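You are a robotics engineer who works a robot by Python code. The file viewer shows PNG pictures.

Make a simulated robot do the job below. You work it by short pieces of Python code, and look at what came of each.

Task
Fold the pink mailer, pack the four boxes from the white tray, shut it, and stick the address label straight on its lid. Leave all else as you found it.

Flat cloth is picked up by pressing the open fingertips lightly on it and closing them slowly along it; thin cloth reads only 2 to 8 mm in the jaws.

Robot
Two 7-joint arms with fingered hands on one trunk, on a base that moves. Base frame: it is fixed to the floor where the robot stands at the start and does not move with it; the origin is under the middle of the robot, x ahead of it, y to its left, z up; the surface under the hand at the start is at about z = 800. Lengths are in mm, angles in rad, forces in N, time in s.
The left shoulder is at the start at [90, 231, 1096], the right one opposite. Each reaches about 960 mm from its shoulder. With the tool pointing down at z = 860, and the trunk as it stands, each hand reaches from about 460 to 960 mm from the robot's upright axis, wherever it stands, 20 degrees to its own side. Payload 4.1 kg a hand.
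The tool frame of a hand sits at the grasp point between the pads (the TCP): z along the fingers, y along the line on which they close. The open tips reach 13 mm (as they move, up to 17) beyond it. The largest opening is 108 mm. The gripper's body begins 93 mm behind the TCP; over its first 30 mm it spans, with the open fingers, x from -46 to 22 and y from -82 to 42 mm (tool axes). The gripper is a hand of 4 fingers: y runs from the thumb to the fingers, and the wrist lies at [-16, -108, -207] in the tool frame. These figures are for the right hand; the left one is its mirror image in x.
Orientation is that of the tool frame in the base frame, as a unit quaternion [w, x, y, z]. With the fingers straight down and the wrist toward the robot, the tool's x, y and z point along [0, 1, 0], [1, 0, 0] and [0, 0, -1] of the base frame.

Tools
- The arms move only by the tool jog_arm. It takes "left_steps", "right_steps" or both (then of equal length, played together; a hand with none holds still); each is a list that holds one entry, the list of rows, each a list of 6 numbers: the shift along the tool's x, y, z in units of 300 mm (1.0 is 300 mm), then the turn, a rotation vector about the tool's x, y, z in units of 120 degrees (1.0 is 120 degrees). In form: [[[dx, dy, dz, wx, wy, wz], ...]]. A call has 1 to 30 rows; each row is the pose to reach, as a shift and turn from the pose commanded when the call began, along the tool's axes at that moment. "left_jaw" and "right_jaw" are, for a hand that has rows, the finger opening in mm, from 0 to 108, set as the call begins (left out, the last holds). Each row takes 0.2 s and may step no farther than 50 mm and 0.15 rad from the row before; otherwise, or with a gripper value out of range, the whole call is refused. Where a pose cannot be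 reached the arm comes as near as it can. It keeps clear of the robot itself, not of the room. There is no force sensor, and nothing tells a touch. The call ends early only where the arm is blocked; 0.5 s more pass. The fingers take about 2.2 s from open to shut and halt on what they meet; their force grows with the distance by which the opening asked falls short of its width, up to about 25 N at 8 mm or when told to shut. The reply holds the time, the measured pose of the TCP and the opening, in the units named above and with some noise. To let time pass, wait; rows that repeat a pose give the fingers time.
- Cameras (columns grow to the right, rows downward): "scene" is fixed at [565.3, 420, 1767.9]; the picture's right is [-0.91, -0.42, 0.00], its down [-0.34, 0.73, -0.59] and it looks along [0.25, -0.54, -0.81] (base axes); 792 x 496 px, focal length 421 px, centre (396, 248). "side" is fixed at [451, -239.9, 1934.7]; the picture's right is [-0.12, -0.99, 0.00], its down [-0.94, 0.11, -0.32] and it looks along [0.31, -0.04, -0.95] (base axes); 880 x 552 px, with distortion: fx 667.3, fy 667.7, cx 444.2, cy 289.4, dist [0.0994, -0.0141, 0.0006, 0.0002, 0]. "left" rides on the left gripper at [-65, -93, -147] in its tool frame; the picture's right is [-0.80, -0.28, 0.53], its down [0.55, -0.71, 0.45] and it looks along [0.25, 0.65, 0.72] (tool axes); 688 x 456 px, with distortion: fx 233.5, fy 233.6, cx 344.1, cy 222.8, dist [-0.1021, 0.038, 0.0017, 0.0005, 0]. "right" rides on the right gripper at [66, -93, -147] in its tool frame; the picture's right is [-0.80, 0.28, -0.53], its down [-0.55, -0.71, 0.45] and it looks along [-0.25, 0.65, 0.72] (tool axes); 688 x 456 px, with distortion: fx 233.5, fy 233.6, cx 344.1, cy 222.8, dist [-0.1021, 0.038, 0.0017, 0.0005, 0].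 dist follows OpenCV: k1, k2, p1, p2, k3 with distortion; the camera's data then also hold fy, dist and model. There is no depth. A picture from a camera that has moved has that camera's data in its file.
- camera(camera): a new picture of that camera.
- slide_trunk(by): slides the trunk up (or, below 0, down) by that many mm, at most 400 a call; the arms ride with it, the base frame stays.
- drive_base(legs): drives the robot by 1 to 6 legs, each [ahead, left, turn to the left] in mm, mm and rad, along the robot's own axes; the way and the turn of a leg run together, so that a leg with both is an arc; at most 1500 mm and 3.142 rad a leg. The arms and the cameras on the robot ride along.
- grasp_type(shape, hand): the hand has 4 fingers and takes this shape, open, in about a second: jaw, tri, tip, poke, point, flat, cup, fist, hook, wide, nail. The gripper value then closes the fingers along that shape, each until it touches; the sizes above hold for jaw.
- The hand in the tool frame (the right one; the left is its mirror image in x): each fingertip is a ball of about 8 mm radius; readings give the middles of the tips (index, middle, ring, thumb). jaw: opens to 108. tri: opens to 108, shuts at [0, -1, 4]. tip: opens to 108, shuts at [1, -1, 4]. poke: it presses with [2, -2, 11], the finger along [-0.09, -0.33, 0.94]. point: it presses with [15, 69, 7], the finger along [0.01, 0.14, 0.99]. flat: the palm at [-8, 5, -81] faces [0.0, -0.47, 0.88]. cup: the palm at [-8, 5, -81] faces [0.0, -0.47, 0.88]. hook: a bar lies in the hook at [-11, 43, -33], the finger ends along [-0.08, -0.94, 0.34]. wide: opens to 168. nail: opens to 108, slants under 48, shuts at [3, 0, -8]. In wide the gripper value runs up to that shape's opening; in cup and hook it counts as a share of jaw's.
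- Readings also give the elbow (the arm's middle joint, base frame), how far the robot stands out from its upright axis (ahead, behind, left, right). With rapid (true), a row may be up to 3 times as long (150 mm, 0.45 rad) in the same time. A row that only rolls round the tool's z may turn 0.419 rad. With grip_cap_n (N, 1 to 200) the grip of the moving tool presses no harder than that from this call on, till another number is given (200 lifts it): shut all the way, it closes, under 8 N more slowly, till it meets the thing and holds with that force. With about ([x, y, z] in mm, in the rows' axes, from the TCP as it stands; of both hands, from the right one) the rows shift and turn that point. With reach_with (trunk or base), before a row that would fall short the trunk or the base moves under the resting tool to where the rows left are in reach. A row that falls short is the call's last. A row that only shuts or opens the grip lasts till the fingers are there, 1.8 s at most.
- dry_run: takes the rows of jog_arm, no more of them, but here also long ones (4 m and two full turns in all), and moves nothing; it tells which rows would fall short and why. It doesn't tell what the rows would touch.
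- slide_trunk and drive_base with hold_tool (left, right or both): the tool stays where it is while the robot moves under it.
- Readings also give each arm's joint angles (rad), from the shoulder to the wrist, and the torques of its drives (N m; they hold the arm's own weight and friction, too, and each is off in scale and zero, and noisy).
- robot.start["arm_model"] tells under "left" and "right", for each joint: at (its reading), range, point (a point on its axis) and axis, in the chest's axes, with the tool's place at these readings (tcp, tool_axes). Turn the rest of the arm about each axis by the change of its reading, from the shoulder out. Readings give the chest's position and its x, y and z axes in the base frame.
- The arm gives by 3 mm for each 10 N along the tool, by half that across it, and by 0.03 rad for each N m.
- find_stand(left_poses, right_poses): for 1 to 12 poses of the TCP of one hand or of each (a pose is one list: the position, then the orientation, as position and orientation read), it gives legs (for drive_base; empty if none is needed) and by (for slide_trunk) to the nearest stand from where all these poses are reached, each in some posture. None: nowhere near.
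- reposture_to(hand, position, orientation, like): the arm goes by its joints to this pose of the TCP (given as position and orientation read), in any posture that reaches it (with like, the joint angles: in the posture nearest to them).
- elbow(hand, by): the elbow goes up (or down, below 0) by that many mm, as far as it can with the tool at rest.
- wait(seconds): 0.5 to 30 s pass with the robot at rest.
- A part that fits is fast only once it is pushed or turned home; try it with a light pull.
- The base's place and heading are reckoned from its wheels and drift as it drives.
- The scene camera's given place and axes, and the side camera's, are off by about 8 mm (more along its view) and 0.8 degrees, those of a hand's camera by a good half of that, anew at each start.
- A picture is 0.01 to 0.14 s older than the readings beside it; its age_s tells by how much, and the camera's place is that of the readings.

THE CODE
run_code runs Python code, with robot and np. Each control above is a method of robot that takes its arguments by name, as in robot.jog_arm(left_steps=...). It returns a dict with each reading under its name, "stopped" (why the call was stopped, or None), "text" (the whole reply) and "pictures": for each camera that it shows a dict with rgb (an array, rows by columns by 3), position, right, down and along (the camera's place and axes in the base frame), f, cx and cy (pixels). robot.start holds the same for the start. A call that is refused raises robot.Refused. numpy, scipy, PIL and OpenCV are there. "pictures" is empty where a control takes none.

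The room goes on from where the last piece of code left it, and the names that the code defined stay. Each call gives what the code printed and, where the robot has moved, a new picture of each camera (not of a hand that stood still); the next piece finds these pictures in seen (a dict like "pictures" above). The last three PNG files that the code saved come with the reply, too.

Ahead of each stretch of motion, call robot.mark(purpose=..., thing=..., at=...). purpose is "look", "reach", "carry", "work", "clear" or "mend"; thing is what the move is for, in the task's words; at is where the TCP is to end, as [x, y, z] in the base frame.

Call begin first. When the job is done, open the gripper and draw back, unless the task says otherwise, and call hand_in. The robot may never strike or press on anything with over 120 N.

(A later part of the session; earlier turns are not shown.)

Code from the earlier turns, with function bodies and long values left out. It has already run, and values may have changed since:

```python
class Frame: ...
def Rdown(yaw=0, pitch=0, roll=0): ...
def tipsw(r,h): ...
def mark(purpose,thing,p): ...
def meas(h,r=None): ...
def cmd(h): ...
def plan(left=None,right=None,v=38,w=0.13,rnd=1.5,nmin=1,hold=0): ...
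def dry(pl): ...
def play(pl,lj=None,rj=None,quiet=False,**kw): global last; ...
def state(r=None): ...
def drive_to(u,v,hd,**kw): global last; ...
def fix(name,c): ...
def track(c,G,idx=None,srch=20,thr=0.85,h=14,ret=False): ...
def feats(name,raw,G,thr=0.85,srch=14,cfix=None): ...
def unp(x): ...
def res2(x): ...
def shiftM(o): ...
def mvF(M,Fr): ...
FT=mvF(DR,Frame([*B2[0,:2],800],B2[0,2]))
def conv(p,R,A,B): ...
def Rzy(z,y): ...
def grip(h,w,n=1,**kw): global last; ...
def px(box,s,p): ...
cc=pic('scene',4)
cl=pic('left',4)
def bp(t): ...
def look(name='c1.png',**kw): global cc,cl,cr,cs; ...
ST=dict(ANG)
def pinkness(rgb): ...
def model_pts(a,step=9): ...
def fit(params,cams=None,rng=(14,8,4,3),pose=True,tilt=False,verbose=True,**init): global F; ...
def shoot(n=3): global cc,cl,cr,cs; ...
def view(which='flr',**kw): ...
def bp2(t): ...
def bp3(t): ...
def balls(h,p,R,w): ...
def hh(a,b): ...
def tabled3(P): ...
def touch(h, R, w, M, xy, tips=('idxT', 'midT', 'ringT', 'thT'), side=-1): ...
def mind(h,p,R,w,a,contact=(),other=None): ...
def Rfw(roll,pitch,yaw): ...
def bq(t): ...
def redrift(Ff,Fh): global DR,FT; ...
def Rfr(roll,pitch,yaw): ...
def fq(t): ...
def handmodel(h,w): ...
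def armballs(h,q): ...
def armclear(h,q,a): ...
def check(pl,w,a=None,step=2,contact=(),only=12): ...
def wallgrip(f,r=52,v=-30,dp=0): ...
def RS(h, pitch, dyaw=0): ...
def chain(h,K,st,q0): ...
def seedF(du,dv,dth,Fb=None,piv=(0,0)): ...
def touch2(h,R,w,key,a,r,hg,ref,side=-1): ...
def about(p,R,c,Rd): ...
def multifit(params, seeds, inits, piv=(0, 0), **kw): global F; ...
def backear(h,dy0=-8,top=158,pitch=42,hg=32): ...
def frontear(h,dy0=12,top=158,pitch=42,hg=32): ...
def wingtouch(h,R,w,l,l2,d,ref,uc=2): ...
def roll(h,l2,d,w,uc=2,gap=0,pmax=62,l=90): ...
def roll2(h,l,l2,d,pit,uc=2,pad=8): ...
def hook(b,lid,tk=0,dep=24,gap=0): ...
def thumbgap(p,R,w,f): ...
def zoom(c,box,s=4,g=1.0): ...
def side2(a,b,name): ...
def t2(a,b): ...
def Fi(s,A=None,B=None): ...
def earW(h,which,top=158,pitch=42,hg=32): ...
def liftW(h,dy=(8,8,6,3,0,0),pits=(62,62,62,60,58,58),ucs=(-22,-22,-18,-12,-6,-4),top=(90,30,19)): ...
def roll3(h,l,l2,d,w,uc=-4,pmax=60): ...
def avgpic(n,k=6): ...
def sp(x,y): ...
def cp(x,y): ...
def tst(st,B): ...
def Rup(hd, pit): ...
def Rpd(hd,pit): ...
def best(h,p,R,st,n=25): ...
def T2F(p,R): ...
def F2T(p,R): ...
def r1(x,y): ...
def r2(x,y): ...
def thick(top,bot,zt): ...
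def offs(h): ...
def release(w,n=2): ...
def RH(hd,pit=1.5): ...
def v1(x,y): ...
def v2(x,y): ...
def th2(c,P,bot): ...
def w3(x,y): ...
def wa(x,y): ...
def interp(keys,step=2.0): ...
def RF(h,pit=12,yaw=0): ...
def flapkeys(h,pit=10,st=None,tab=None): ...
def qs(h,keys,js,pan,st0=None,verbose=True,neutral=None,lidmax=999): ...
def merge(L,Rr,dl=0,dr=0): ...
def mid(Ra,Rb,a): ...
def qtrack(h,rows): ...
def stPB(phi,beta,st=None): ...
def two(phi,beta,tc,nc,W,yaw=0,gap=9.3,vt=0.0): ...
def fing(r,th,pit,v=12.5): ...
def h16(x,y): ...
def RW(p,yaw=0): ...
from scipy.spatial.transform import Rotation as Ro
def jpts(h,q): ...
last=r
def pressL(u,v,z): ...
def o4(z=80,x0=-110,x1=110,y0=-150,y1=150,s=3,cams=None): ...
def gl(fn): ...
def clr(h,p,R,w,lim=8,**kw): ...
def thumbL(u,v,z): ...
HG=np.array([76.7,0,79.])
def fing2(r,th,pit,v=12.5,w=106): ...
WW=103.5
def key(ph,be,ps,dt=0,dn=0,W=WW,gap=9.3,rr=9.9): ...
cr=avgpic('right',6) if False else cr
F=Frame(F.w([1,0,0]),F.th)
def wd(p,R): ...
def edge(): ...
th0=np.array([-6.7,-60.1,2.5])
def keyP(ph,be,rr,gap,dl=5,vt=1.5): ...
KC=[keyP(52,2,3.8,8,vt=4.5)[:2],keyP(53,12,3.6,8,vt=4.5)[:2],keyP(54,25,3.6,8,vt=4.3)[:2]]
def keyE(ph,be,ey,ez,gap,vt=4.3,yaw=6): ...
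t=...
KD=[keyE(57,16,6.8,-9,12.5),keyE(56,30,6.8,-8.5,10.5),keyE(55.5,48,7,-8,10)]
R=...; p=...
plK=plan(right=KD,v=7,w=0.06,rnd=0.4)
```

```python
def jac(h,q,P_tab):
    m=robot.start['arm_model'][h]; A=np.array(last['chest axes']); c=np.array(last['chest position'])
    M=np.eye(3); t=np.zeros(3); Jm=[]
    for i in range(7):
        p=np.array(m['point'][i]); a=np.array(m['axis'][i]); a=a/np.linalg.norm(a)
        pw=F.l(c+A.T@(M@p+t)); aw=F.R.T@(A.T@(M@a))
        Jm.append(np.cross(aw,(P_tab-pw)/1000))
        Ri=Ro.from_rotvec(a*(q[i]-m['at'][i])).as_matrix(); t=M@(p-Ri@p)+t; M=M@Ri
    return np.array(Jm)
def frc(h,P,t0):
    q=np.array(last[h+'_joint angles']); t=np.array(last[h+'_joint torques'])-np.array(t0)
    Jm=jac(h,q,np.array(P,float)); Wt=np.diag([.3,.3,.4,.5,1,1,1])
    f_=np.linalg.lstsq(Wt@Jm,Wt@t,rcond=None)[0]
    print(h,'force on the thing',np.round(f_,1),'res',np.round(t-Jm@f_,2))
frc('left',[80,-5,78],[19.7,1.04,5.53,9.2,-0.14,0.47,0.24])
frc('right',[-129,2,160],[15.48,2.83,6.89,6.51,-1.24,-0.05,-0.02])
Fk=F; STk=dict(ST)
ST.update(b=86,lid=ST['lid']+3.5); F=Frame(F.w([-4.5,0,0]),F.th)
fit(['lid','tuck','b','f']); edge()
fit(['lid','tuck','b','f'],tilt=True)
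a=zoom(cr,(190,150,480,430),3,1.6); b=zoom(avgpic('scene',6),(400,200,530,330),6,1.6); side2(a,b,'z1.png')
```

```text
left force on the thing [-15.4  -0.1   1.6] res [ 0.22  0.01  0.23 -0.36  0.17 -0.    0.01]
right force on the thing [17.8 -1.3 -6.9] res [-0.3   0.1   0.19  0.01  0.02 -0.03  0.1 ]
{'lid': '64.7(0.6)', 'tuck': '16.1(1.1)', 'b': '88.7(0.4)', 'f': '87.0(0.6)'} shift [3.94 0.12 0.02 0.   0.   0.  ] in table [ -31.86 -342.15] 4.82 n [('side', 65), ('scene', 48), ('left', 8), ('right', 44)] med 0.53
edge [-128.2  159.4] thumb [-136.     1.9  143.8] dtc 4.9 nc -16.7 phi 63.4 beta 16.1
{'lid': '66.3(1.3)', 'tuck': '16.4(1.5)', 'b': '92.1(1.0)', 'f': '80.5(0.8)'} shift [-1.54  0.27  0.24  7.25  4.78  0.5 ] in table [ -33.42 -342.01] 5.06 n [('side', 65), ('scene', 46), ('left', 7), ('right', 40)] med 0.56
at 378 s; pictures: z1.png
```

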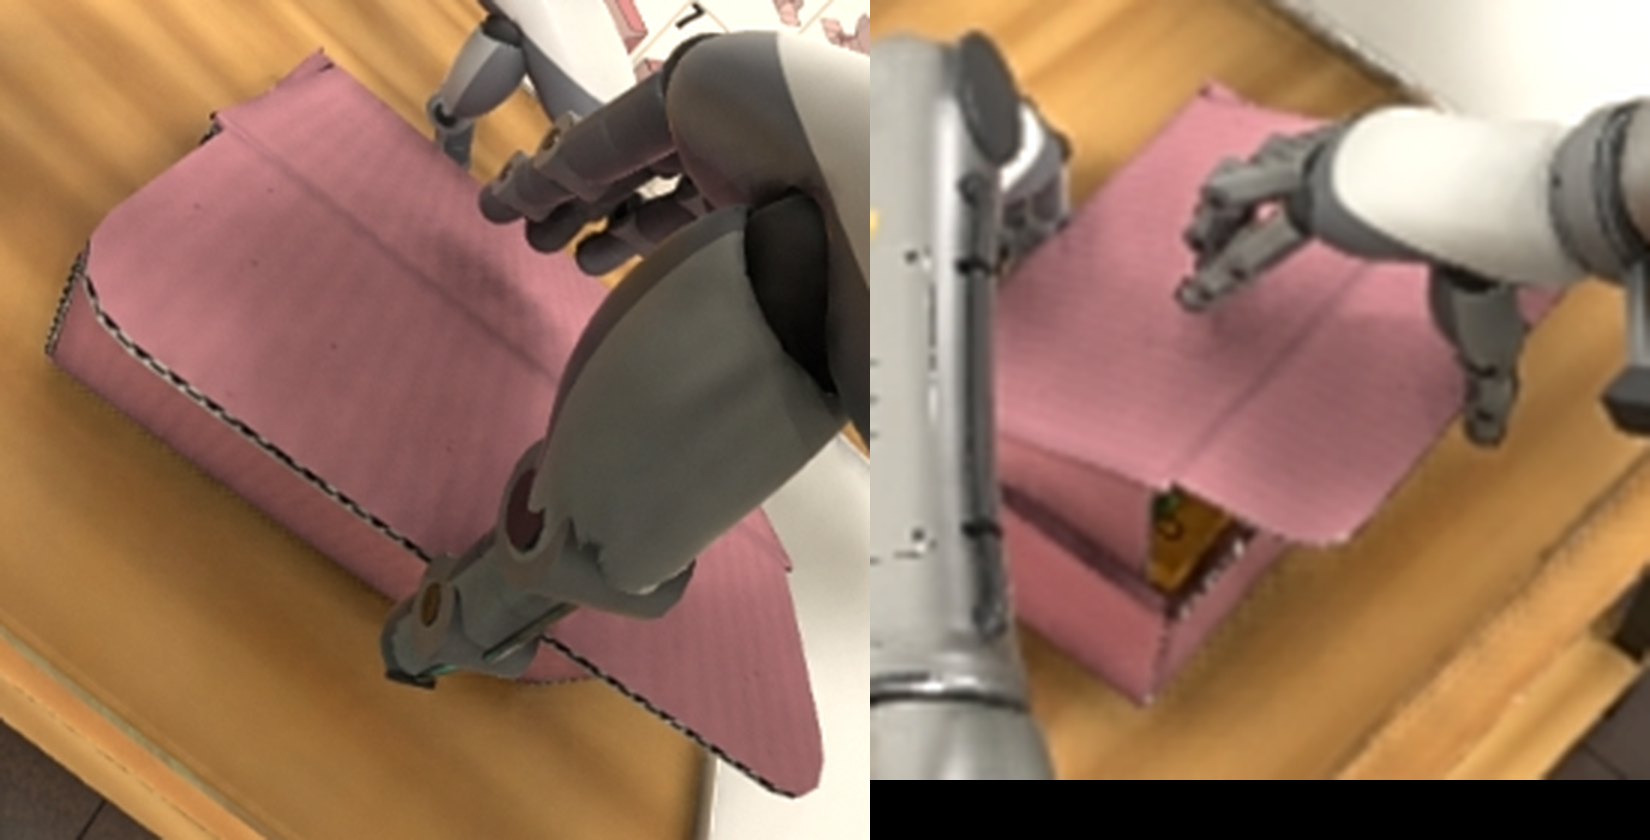

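```python
F=Frame(FT.w([-31.7,-342.15,0]),FT.th+np.radians(4.82)); ST.update(b=89,f=87,lid=64.4,tuck=16); HG=np.array([77.4,0,79.])
edge()
def Epos(ph,be): 
    a,b=np.radians(ph),np.radians(ph+be); return np.array([HG[0]-150*np.sin(a)-73*np.sin(b),HG[2]+150*np.cos(a)+73*np.cos(b)])
pm,Rm=meas('right'); pc,Rc=cmd('right'); E=Epos(63.4,16); E3=np.array([E[0],2,E[1]])
ct=Rm.T@(E3-pm); print('contact in tool',np.round(ct,1),'cmd contact',np.round(pc+Rc@ct,1),'meas pitch',np.degrees(np.arcsin(Rm[2,1])),'cmd pitch',np.degrees(np.arcsin(Rc[2,1])), 'yaw',np.degrees(np.arctan2(Rc[1,1],Rc[0,1])))
fi0=np.array([9,60,4.])
def poseE(ph,be,ct,gap,defl,yaw=6.5,v=2):
    E=Epos(ph,be); E3=np.array([E[0],v,E[1]]); n=np.array([np.cos(np.radians(ph)),0,np.sin(np.radians(ph))])
    best_=None
    for pit in np.arange(-30,40,0.25):
        R=Rdown(yaw,pit); p=E3-R@ct; g=(p+R@fi0-HG)@n
        if best_ is None or abs(g-gap)<best_[0]: best_=(abs(g-gap),pit)
    pit=best_[1]; R=Rdown(yaw,pit+defl[2]); p=E3+np.array([defl[0],0,defl[1]])-R@ct
    return p,R,pit
for s in [(61,28,10),(59,38,8),(58,52,8),(57,68,8),(56,85,8),(56,97,8)]:
    p,R,pit=poseE(s[0],s[1],ct,s[2],(1.5,-2.5,0.8)); print(s,np.round(Epos(*s[:2]),1),np.round(p,1),pit,np.round(p+R@th0,1),wd(p,R))
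```

```text
edge [-128.5  159.6] thumb [-136.2    1.9  143.8] dtc 4.7 nc -16.9 phi 63.4 beta 16.0
contact in tool [ -7.8 -52.7 -14.1] cmd contact [-124.3    2.7  155.6] meas pitch 5.445299918552012 cmd pitch 6.499999999999999 yaw 6.624101398369464
(61, 28, 10) [-126.8  153. ] [-72.9  15.8 140.7] 3.75 [-131.5    2.4  133.4] 348
(59, 38, 8) [-123.6  147.4] [-69.3  15.8 137.6] 6.5 [-127.5    2.5  127.5] 349
(58, 52, 8) [-118.4  133.5] [-63.6  15.9 129.9] 13.0 [-120.3    2.7  113.2] 353
(57, 68, 8) [-108.2  118.8] [-53.6  15.9 120.7] 18.75 [-108.3    2.9   98.2] 366
(56, 85, 8) [-92.9 106.1] [-38.5  15.9 110.4] 21.25 [-92.2   3.   85.5] 383
(56, 97, 8) [-80.1  97.8] [-25.7  15.9 101.8] 21.0 [-79.5   3.   77.2] 397
at 378 s; pictures: none, as the robot has not moved
```

```python
KD=[poseE(61,28,ct,14,(2.8,-3,0.8))[:2],poseE(59,38,ct,8,(1.8,-2.5,0.6))[:2]]
print(np.round(pc,1),[np.round(k[0],1) for k in KD])
plK=plan(right=KD,v=4,w=0.04,rnd=0.4); print(len(plK['right']))
play(plK,quiet=True); state()
frc('left',[80,-5,78],[19.7,1.04,5.53,9.2,-0.14,0.47,0.24])
frc('right',[-125,2,150],[15.48,2.83,6.89,6.51,-1.24,-0.05,-0.02])
shoot()
multifit(['lid','tuck'],[(0,0,0),(-3,0,0)],[dict(lid=60,tuck=38),dict(lid=62,tuck=28),dict(lid=66,tuck=18),dict(lid=59,tuck=15)])
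edge()
print(np.round([F.l(t) for t in tipsw(last,'right')],1)); print(np.round([F.l(t) for t in tipsw(last,'left')],1))
view()
```

```text
[-71.7  16.6 147.6] [array([-71.3,  15.8, 142. ]), array([-69.1,  15.8, 137.4])]
4
left at [91.04 15.91 46.  ] off [ 2.13 -0.88  1.  ] rot [0.3  0.27 0.58] w 2.1 
   q [ 0.61  0.28 -0.65  1.46  1.14 -1.19 -0.81] tq [15.88 -2.06  1.89 10.54  1.83 -1.56  0.3 ] 
   tips [[-9.0, 10.5, 4.6], [9.7, 10.4, 5.5], [27.2, 10.6, -0.5], [-0.6, -10.3, 3.8]]
right at [-71.06  16.16 141.2 ] off [-1.99  0.32  3.78] rot [-0.07  0.09 -0.29] w 102.1 
   q [ 1.03  0.66 -1.83  2.35  0.04 -1.61  1.92] tq [16.24  6.65  7.35  1.89 -1.49 -0.79 -0.1 ] 
   tips [[7.9, 60.4, 3.8], [-10.1, 61.4, 3.6], [-25.8, 60.6, 0.3], [-7.3, -59.3, 2.9]]
left force on the thing [-12.3   1.1   1.1] res [ 0.17 -0.13 -0.   -0.05 -0.02 -0.04  0.04]
right force on the thing [ 9.5 -1.5 -6.6] res [-0.31  0.99  0.11  0.06 -0.05  0.17  0.09]
{'lid': '57.6(0.2)', 'tuck': '44.4(0.8)'} shift [ 1.04 -0.36  0.46  0.   -0.    0.  ] in table [ -33.62 -342.67] 5.28 n [('side', 67), ('scene', 49), ('left', 8), ('right', 47)] med 0.47
edge [-119.5  147.8] thumb [-126.4    3.9  131.1] dtc 10.0 nc -15.1 phi 56.6 beta 44.4
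[[  -9.6   31.   144.8]
 [  -6.9   13.2  145.1]
 [  -6.5   -2.6  148.3]
 [-126.4    3.9  131.1]]
[[ 83.6   5.   42.9]
 [102.3   4.   41.9]
 [119.8   3.8  47.8]
 [ 93.   25.2  40.9]]
at 380 s; pictures: scene, right, side, c1.png, c2.png, c3.png
```

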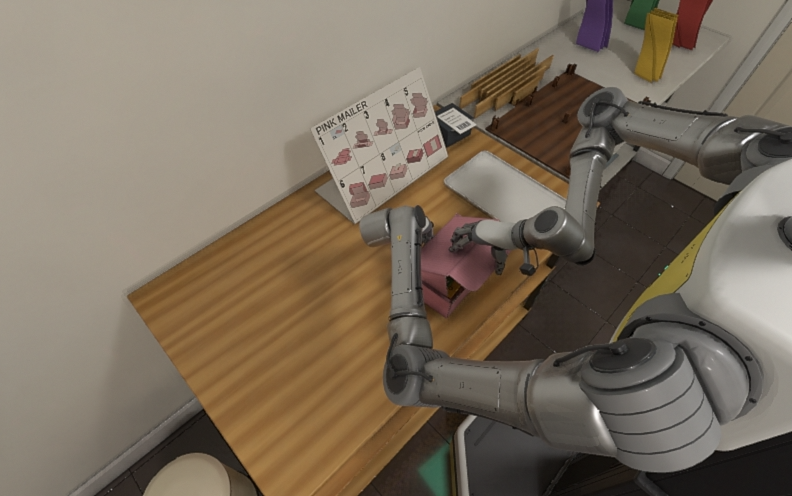

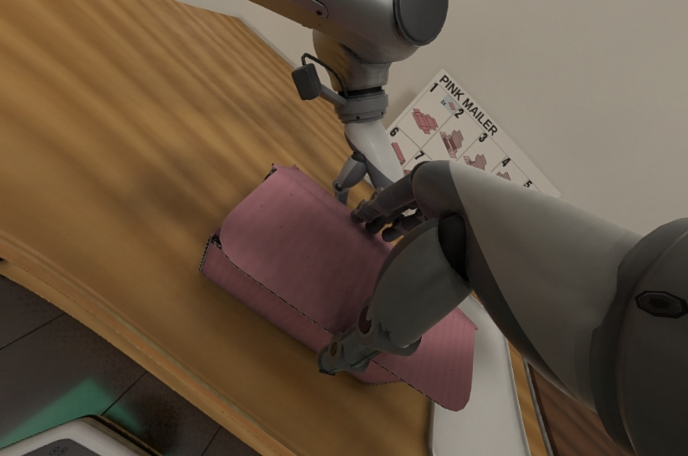

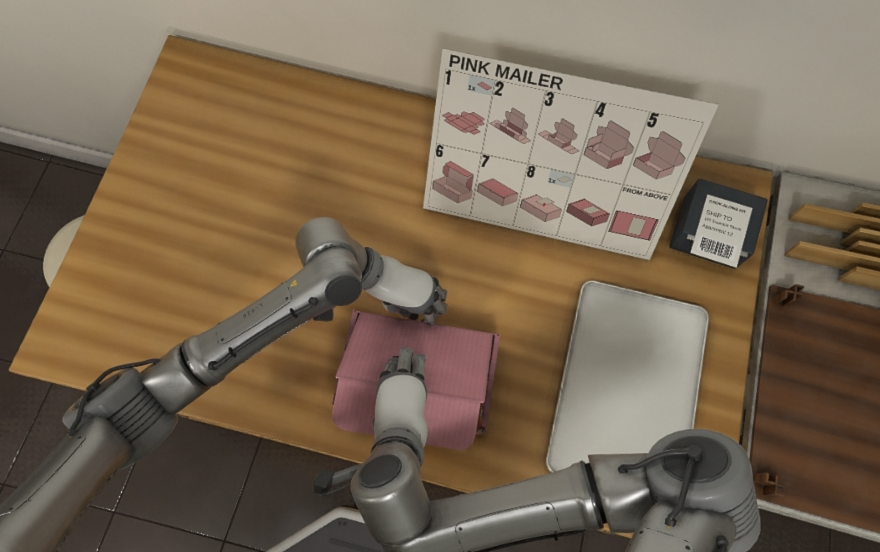

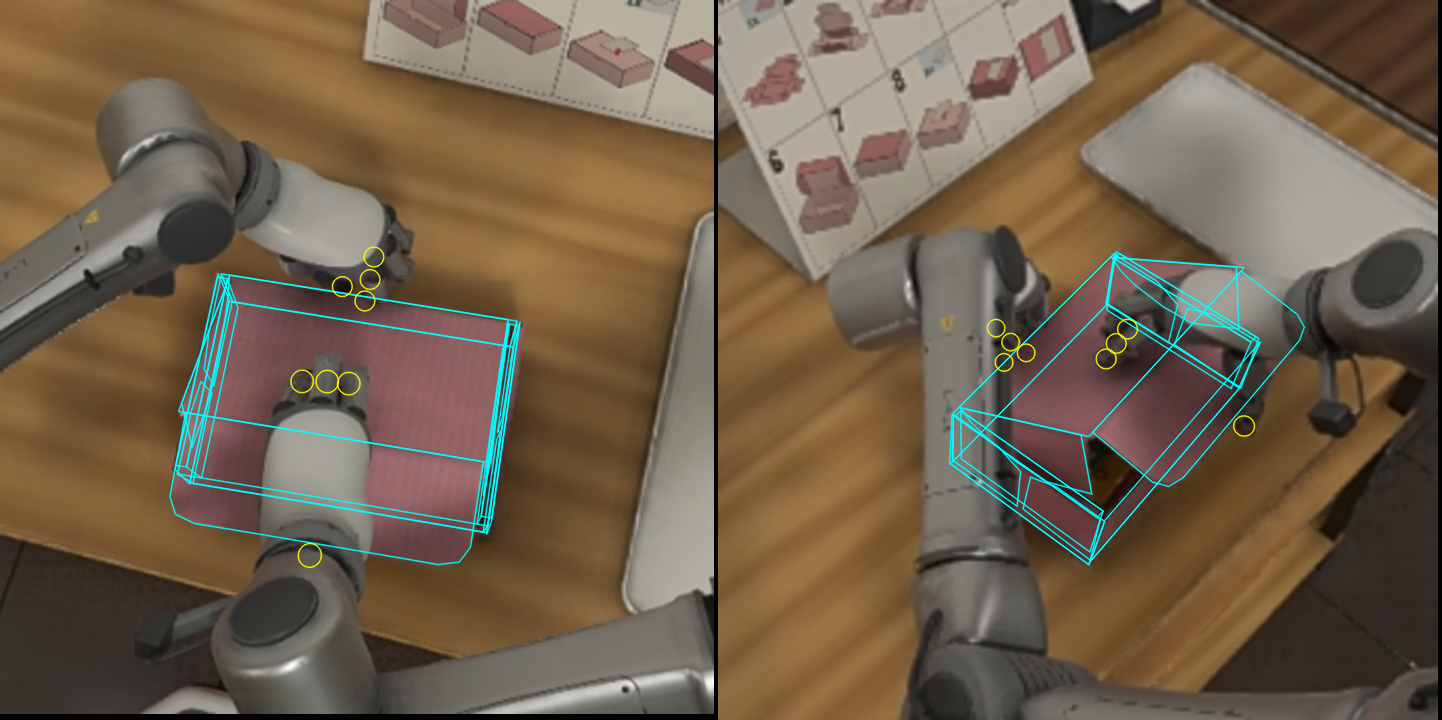

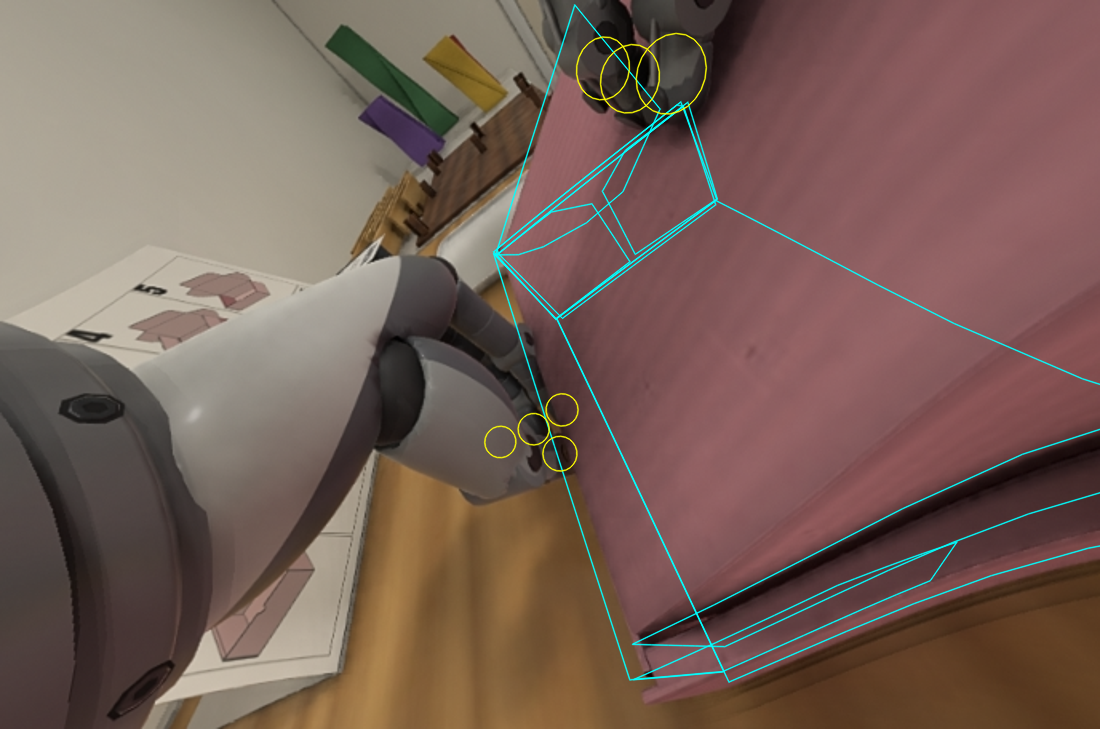

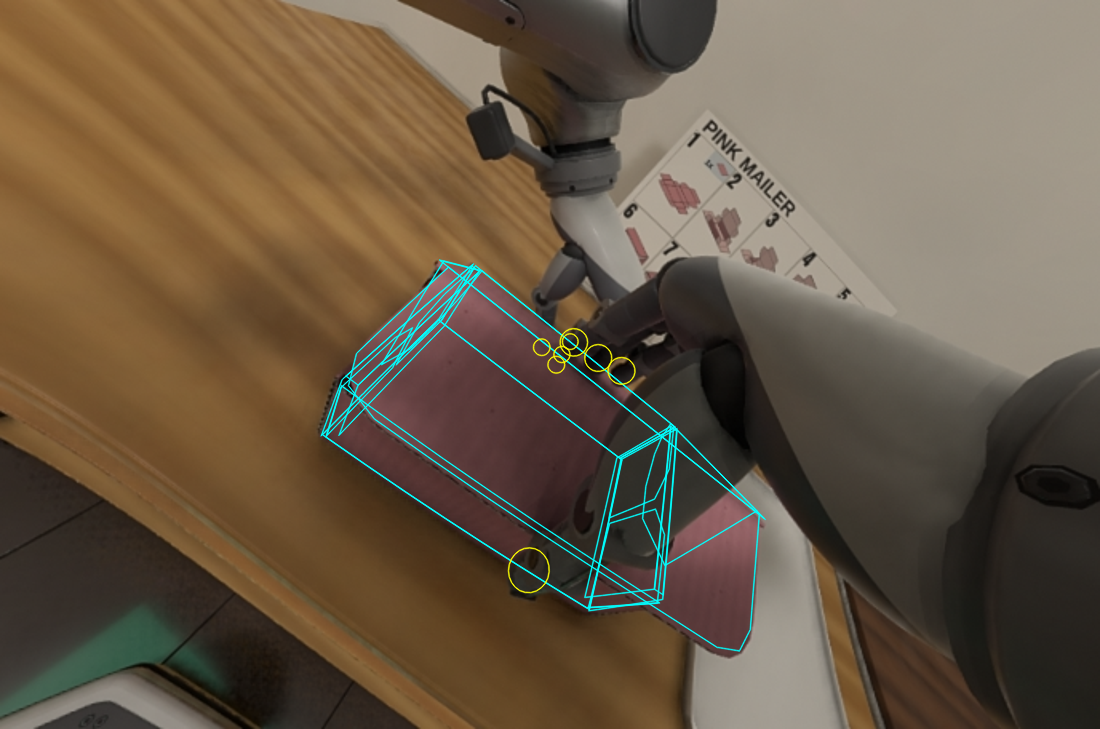

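```python
def poseT(tu,tz,ph,gap,yaw=6.5,v=2.0):
    T3=np.array([tu,v,tz]); n=np.array([np.cos(np.radians(ph)),0,np.sin(np.radians(ph))]); best_=None
    for pit in np.arange(-30,45,0.25):
        R=Rdown(yaw,pit); p=T3-R@th0; g=(p+R@fi0-HG)@n
        if best_ is None or abs(g-gap)<best_[0]: best_=(abs(g-gap),pit,p,R)
    return best_[2],best_[3]
pc,Rc=cmd('right'); n=np.array([np.cos(np.radians(56.6)),0,np.sin(np.radians(56.6))])
print(np.round(pc+Rc@th0,1),'cmd gap',(pc+Rc@fi0-HG)@n)
KE=[poseT(-118.7,109.5,57,5,v=3),poseT(-108.3,95,57,5,v=2.5),poseT(-98.5,88,56,5.5,v=2)]
for p,R in KE+[poseT(-92,91,56,6),poseT(-84,94,56,6),poseT(-75,94,56,6)]:
    print(np.round(p,1),'pit %.1f r %.0f'%(np.degrees(np.arcsin(R[2,1])),np.hypot(*(p+R@fi0-HG)[[0,2]])),wd(p,R))
print(clr('right',*KE[-1],WW,lim=12,lid=57,tuck=84))
plK=plan(right=KE,v=7,w=0.05,rnd=0.5); print(len(plK['right']))
qtrack('right',plK['right'])
rr_=dry(plK)
```

```text
[-125.3    3.8  127.5] cmd gap 4.5187615027208
[-62.3  16.2 127. ] pit 14.5 r 101 354
[-53.5  15.5 117.2] pit 19.2 r 92 366
[-44.5  14.9 112.1] pit 21.2 r 83 376
[-36.3  15.1 110.7] pit 16.7 r 72 381
[-26.9  15.3 108.9] pit 12.0 r 60 390
[-17.1  15.3 105.4] pit 8.5 r 48 402
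['thT-f 11o', 'idxT-lid -4o', 'th3-tuck -1o']
7
right 0 [ 0.28  0.41 -1.11  2.26 -0.27 -1.58  1.03] 0.35
right 3 [-0.01  0.23 -0.92  2.18 -0.49 -1.29  0.74] 0.43
right 6 [ 0.01  0.28 -0.95  2.12 -0.56 -1.16  0.85] 0.49
rows 7 every row is in reach
right fingertips at the last pose, as now bent (base frame): [[705.0, -184.0, 931.0], [702.0, -202.0, 931.0], [698.0, -219.0, 935.0], [591.0, -182.0, 889.0]]
at 380 s; pictures: scene, side
```

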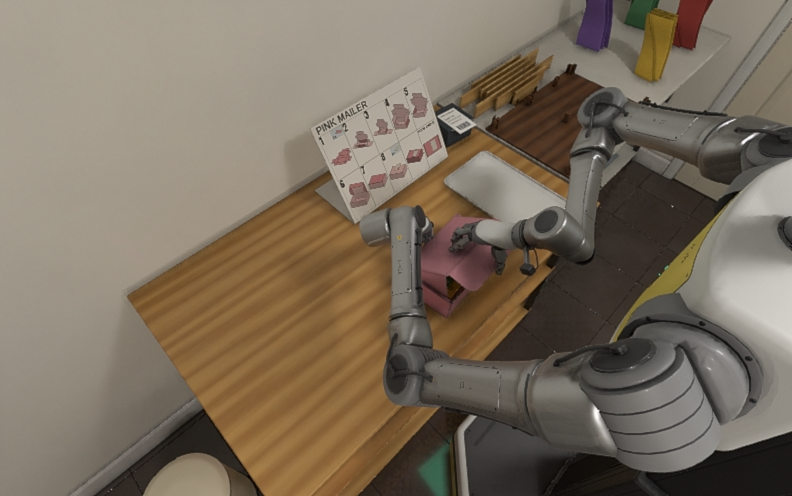

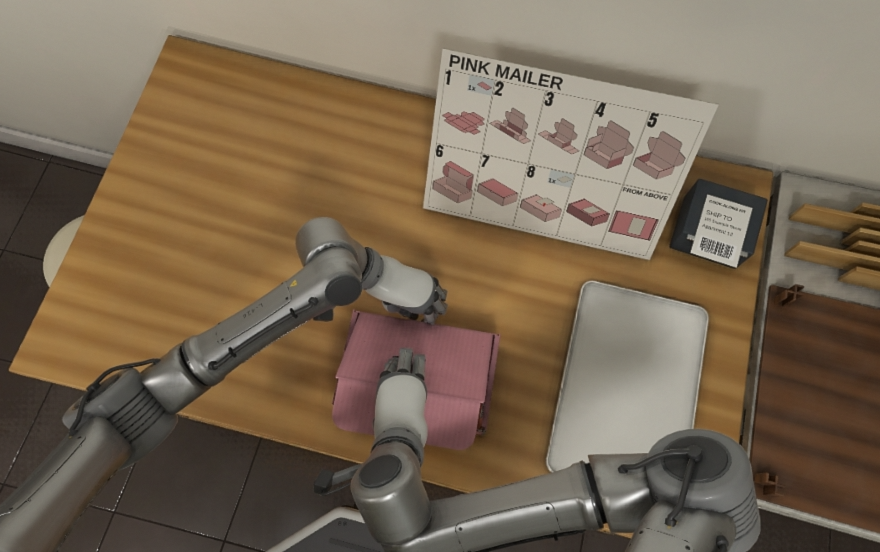

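```python
KE=[poseT(-118.7,110,57,5.5,v=3),poseT(-108.3,96,57,6.5,v=2.5),poseT(-98.5,89,56,6.5,v=2)]
plK=plan(right=KE,v=7,w=0.05,rnd=0.5)
play(plK,quiet=True); state()
frc('left',[80,-5,78],[19.7,1.04,5.53,9.2,-0.14,0.47,0.24])
shoot()
multifit(['lid','tuck'],[(0,0,0),(-3,0,0)],[dict(lid=57,tuck=84),dict(lid=55,tuck=78),dict(lid=59,tuck=72),dict(lid=56,tuck=60)])
edge()
print(np.round([F.l(t) for t in tipsw(last,'right')],1)); print(np.round([F.l(t) for t in tipsw(last,'left')],1))
view()
```

```text
left at [92.21 15.48 45.5 ] off [ 1.2  -0.95  0.5 ] rot [0.2  0.12 0.36] w 2.8 
   q [ 0.61  0.28 -0.65  1.47  1.14 -1.19 -0.81] tq [17.64 -0.5   3.42 10.08  0.57 -0.27  0.28] 
   tips [[-9.7, 11.4, 4.4], [9.7, 10.4, 5.5], [27.2, 10.6, -0.5], [-0.6, -10.3, 3.8]]
right at [-45.66  15.7  113.7 ] off [-1.16  0.8   0.59] rot [ 0.1   0.52 -0.11] w 100.3 
   q [ 0.95  0.64 -1.93  2.19 -0.32 -1.59  1.98] tq [16.29  3.75  7.29  5.62 -1.34 -0.39 -0.03] 
   tips [[8.2, 62.7, 3.5], [-10.1, 61.4, 3.6], [-25.8, 60.6, 0.3], [-6.8, -56.7, 1.8]]
left force on the thing [-5.  -0.4 -0.3] res [-0.22  0.11 -0.31  0.38 -0.16  0.02  0.03]
{'lid': '55.5(0.1)', 'tuck': '84.4(0.5)'} shift [-0.14 -0.81 -0.23 -0.   -0.    0.  ] in table [ -36.67 -343.77] 5.05 n [('side', 70), ('scene', 52), ('left', 9), ('right', 71)] med 0.7
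edge [-92.8 111.1] thumb [-93.9   3.6  91.9] dtc 15.2 nc -11.8 phi 54.5 beta 84.4
[[ 15.9  31.3 132.7]
 [ 16.9  13.  132.1]
 [ 16.8  -2.8 134.8]
 [-93.9   3.6  91.9]]
[[ 85.    5.3  42.7]
 [104.4   5.2  41.4]
 [121.9   4.9  47.4]
 [ 95.1  26.4  40.3]]
at 382 s; pictures: scene, right, side, c1.png, c2.png, c3.png
```

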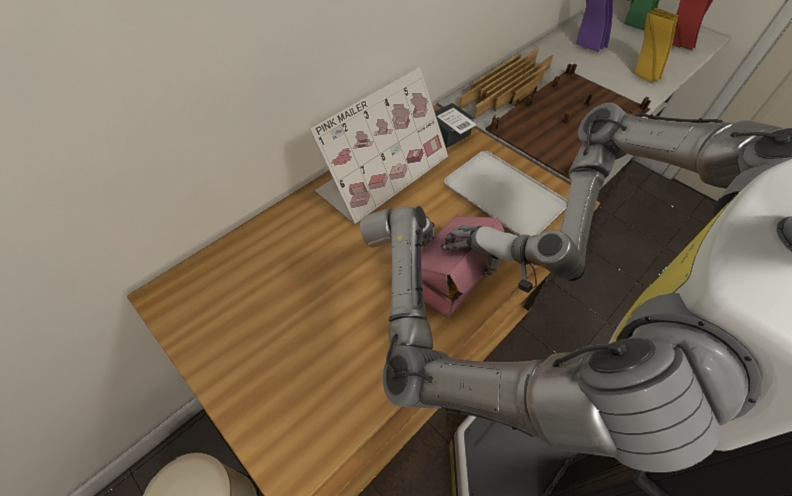

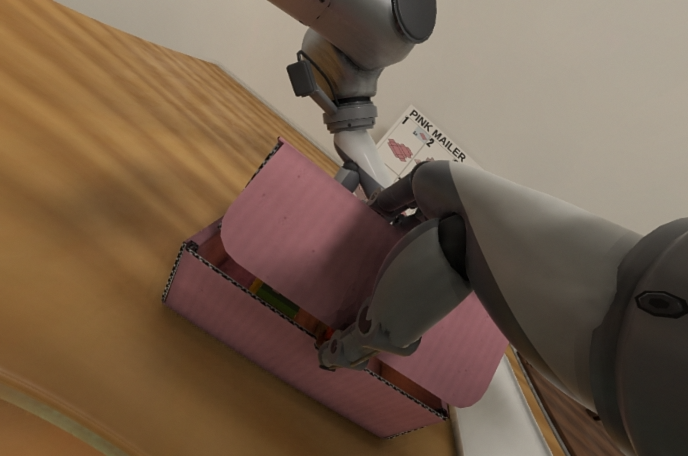

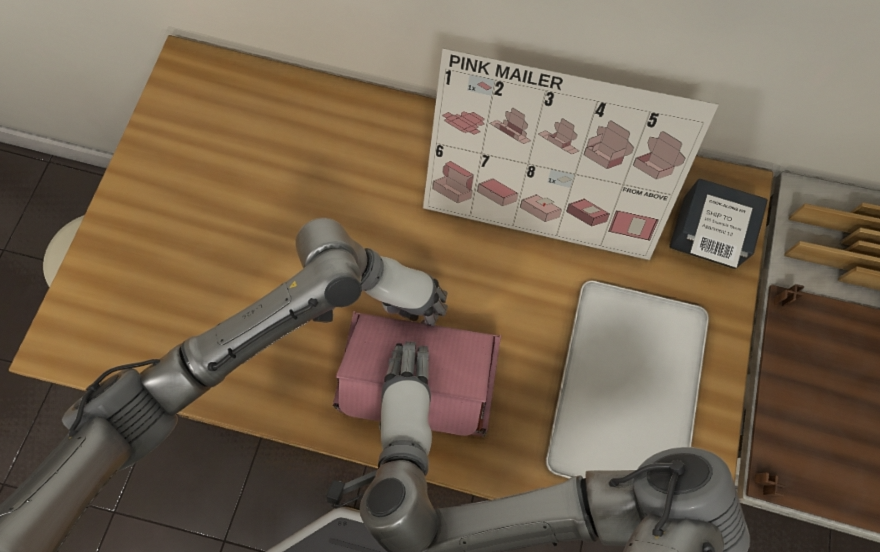

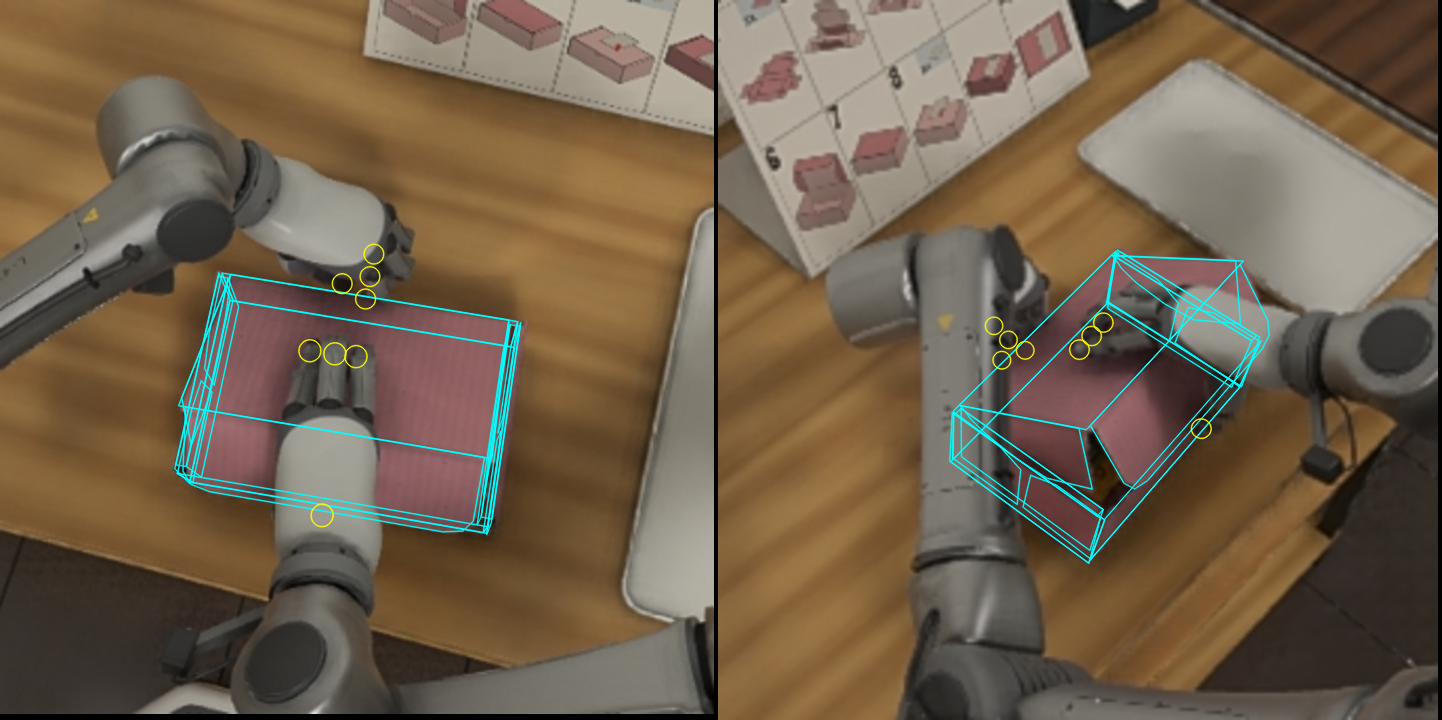

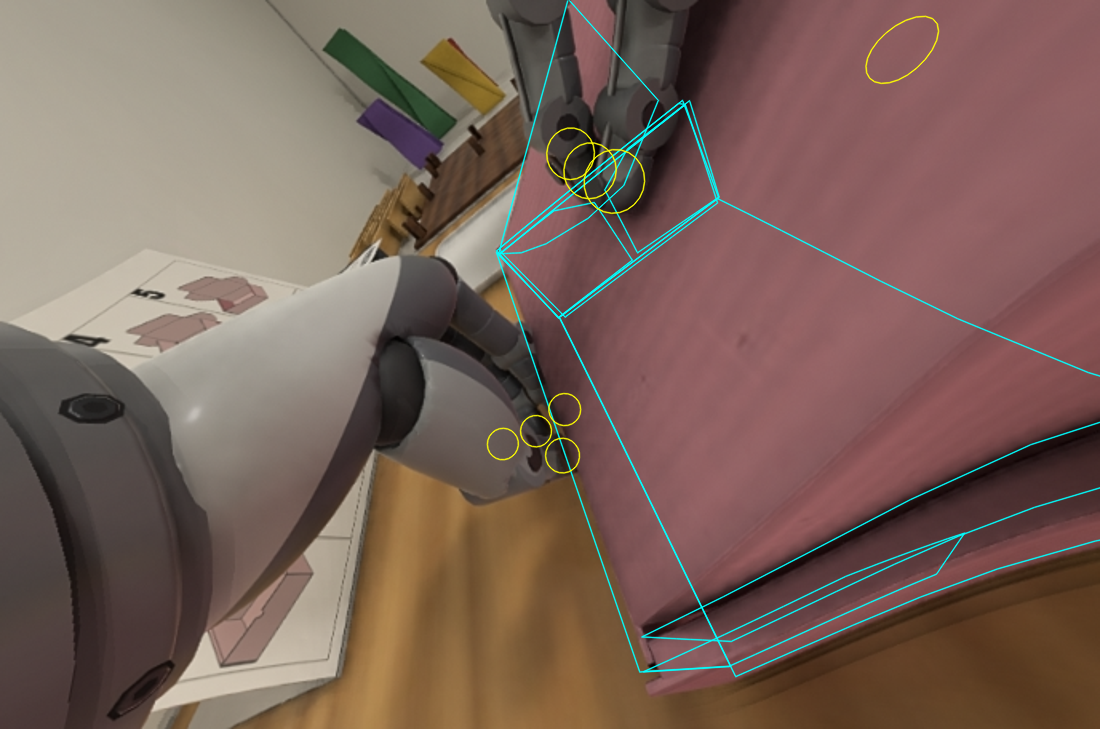

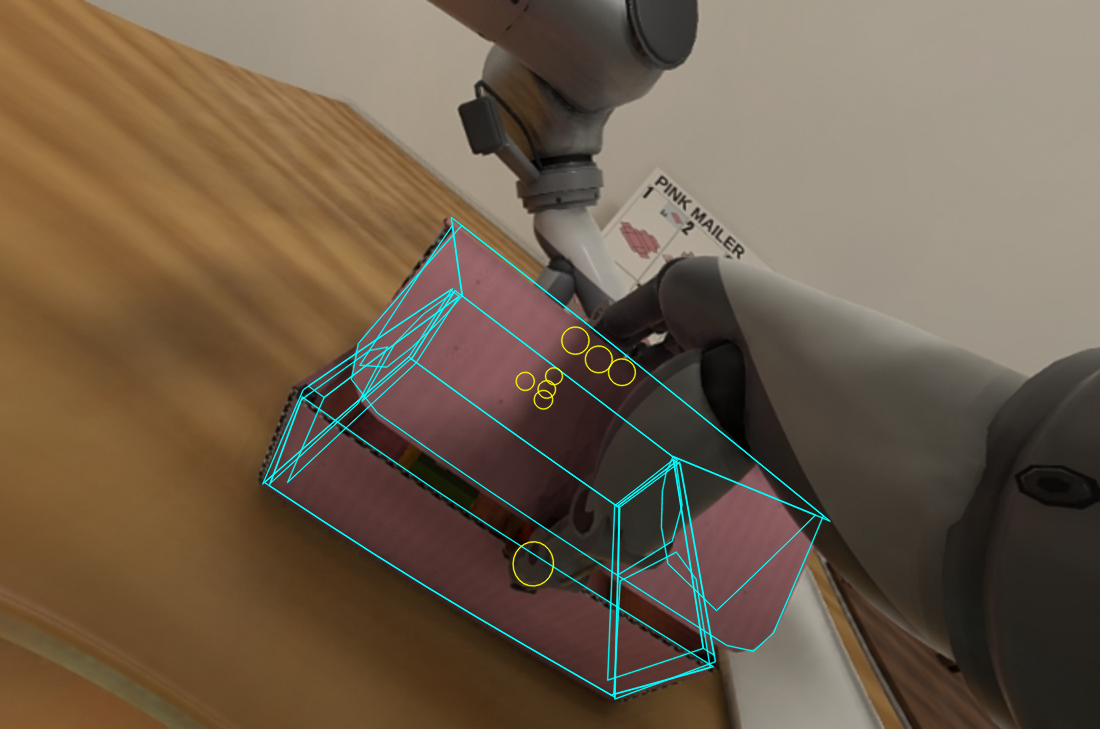

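```python
pc,Rc=cmd('right'); ta=F.l(tipsw(last,'right')[3]); dlt=ta-(pc+Rc@th0); n=np.array([np.cos(np.radians(54.5)),0,np.sin(np.radians(54.5))])
print(np.round(dlt,1),'cmd gap',(pc+Rc@fi0-HG)@n)
KF=[poseT(-88.5,92,55,7,v=1.5),poseT(-77.5,92.5,56,7,v=1)]
for p,R in KF: print(np.round(p,1),'pit %.1f r %.0f'%(np.degrees(np.arcsin(R[2,1])),np.hypot(*(p+R@fi0-HG)[[0,2]])),wd(p,R))
print(clr('right',*KF[-1],WW,lim=12,lid=56,tuck=103))
plK=plan(right=KF,v=6,w=0.045,rnd=0.5); print(len(plK['right']))
play(plK,quiet=True); state()
frc('left',[80,-5,78],[19.7,1.04,5.53,9.2,-0.14,0.47,0.24])
shoot()
multifit(['lid','tuck'],[(0,0,0),(-2,0,0)],[dict(lid=56,tuck=103),dict(lid=53,tuck=101),dict(lid=50,tuck=100),dict(lid=56,tuck=96)])
edge()
print(np.round([F.l(t) for t in tipsw(last,'right')],1))
view()
```

```text
[1.5 1.2 2.9] cmd gap 5.905849003860606
[-32.7  14.6 111.5] pit 16.5 r 70 381
[-20.1  14.3 106.4] pit 11.0 r 53 394
['thT-f 4i', 'idxT-lid -3o', 'th3-tuck -4o']
5
left at [92.92 16.23 45.5 ] off [-1.16 -1.39  0.5 ] rot [0.22 0.   0.26] w 3.0 
   q [ 0.61  0.28 -0.65  1.47  1.14 -1.19 -0.82] tq [18.19  1.15  4.59  9.62  0.3  -0.02  0.21] 
   tips [[-8.0, 9.5, 4.2], [9.7, 10.4, 5.5], [27.2, 10.6, -0.5], [-0.6, -10.3, 3.8]]
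right at [-20.06  15.56 107.8 ] off [0.06 1.28 1.38] rot [ 0.13 -0.79  0.04] w 100.2 
   q [ 1.02  0.66 -1.85  2.17 -0.08 -1.46  1.94] tq [14.24  5.23  5.19  4.63 -0.07 -0.21 -0.17] 
   tips [[8.2, 62.7, 3.5], [-8.6, 61.0, 5.0], [-25.8, 60.6, 0.3], [-6.8, -56.7, 1.8]]
left force on the thing [-3.1  1.1  0.4] res [-0.4   0.4  -0.12  0.19  0.02  0.11 -0.02]
{'lid': '49.4(0.2)', 'tuck': '104.6(0.4)'} shift [-1.22 -0.8   0.49  0.   -0.    0.  ] in table [ -37.82 -344.67] 5.53 n [('side', 82), ('scene', 72), ('left', 13), ('right', 71)] med 0.7
edge [-67.9 113.6] thumb [-72.8   4.   94.4] dtc 19.3 nc -4.4 phi 48.4 beta 104.6
[[ 42.2  31.2 117.2]
 [ 42.6  14.4 115.4]
 [ 43.1  -2.9 119.9]
 [-72.8   4.   94.4]]
at 383 s; pictures: scene, right, side, c1.png, c2.png, c3.png
```

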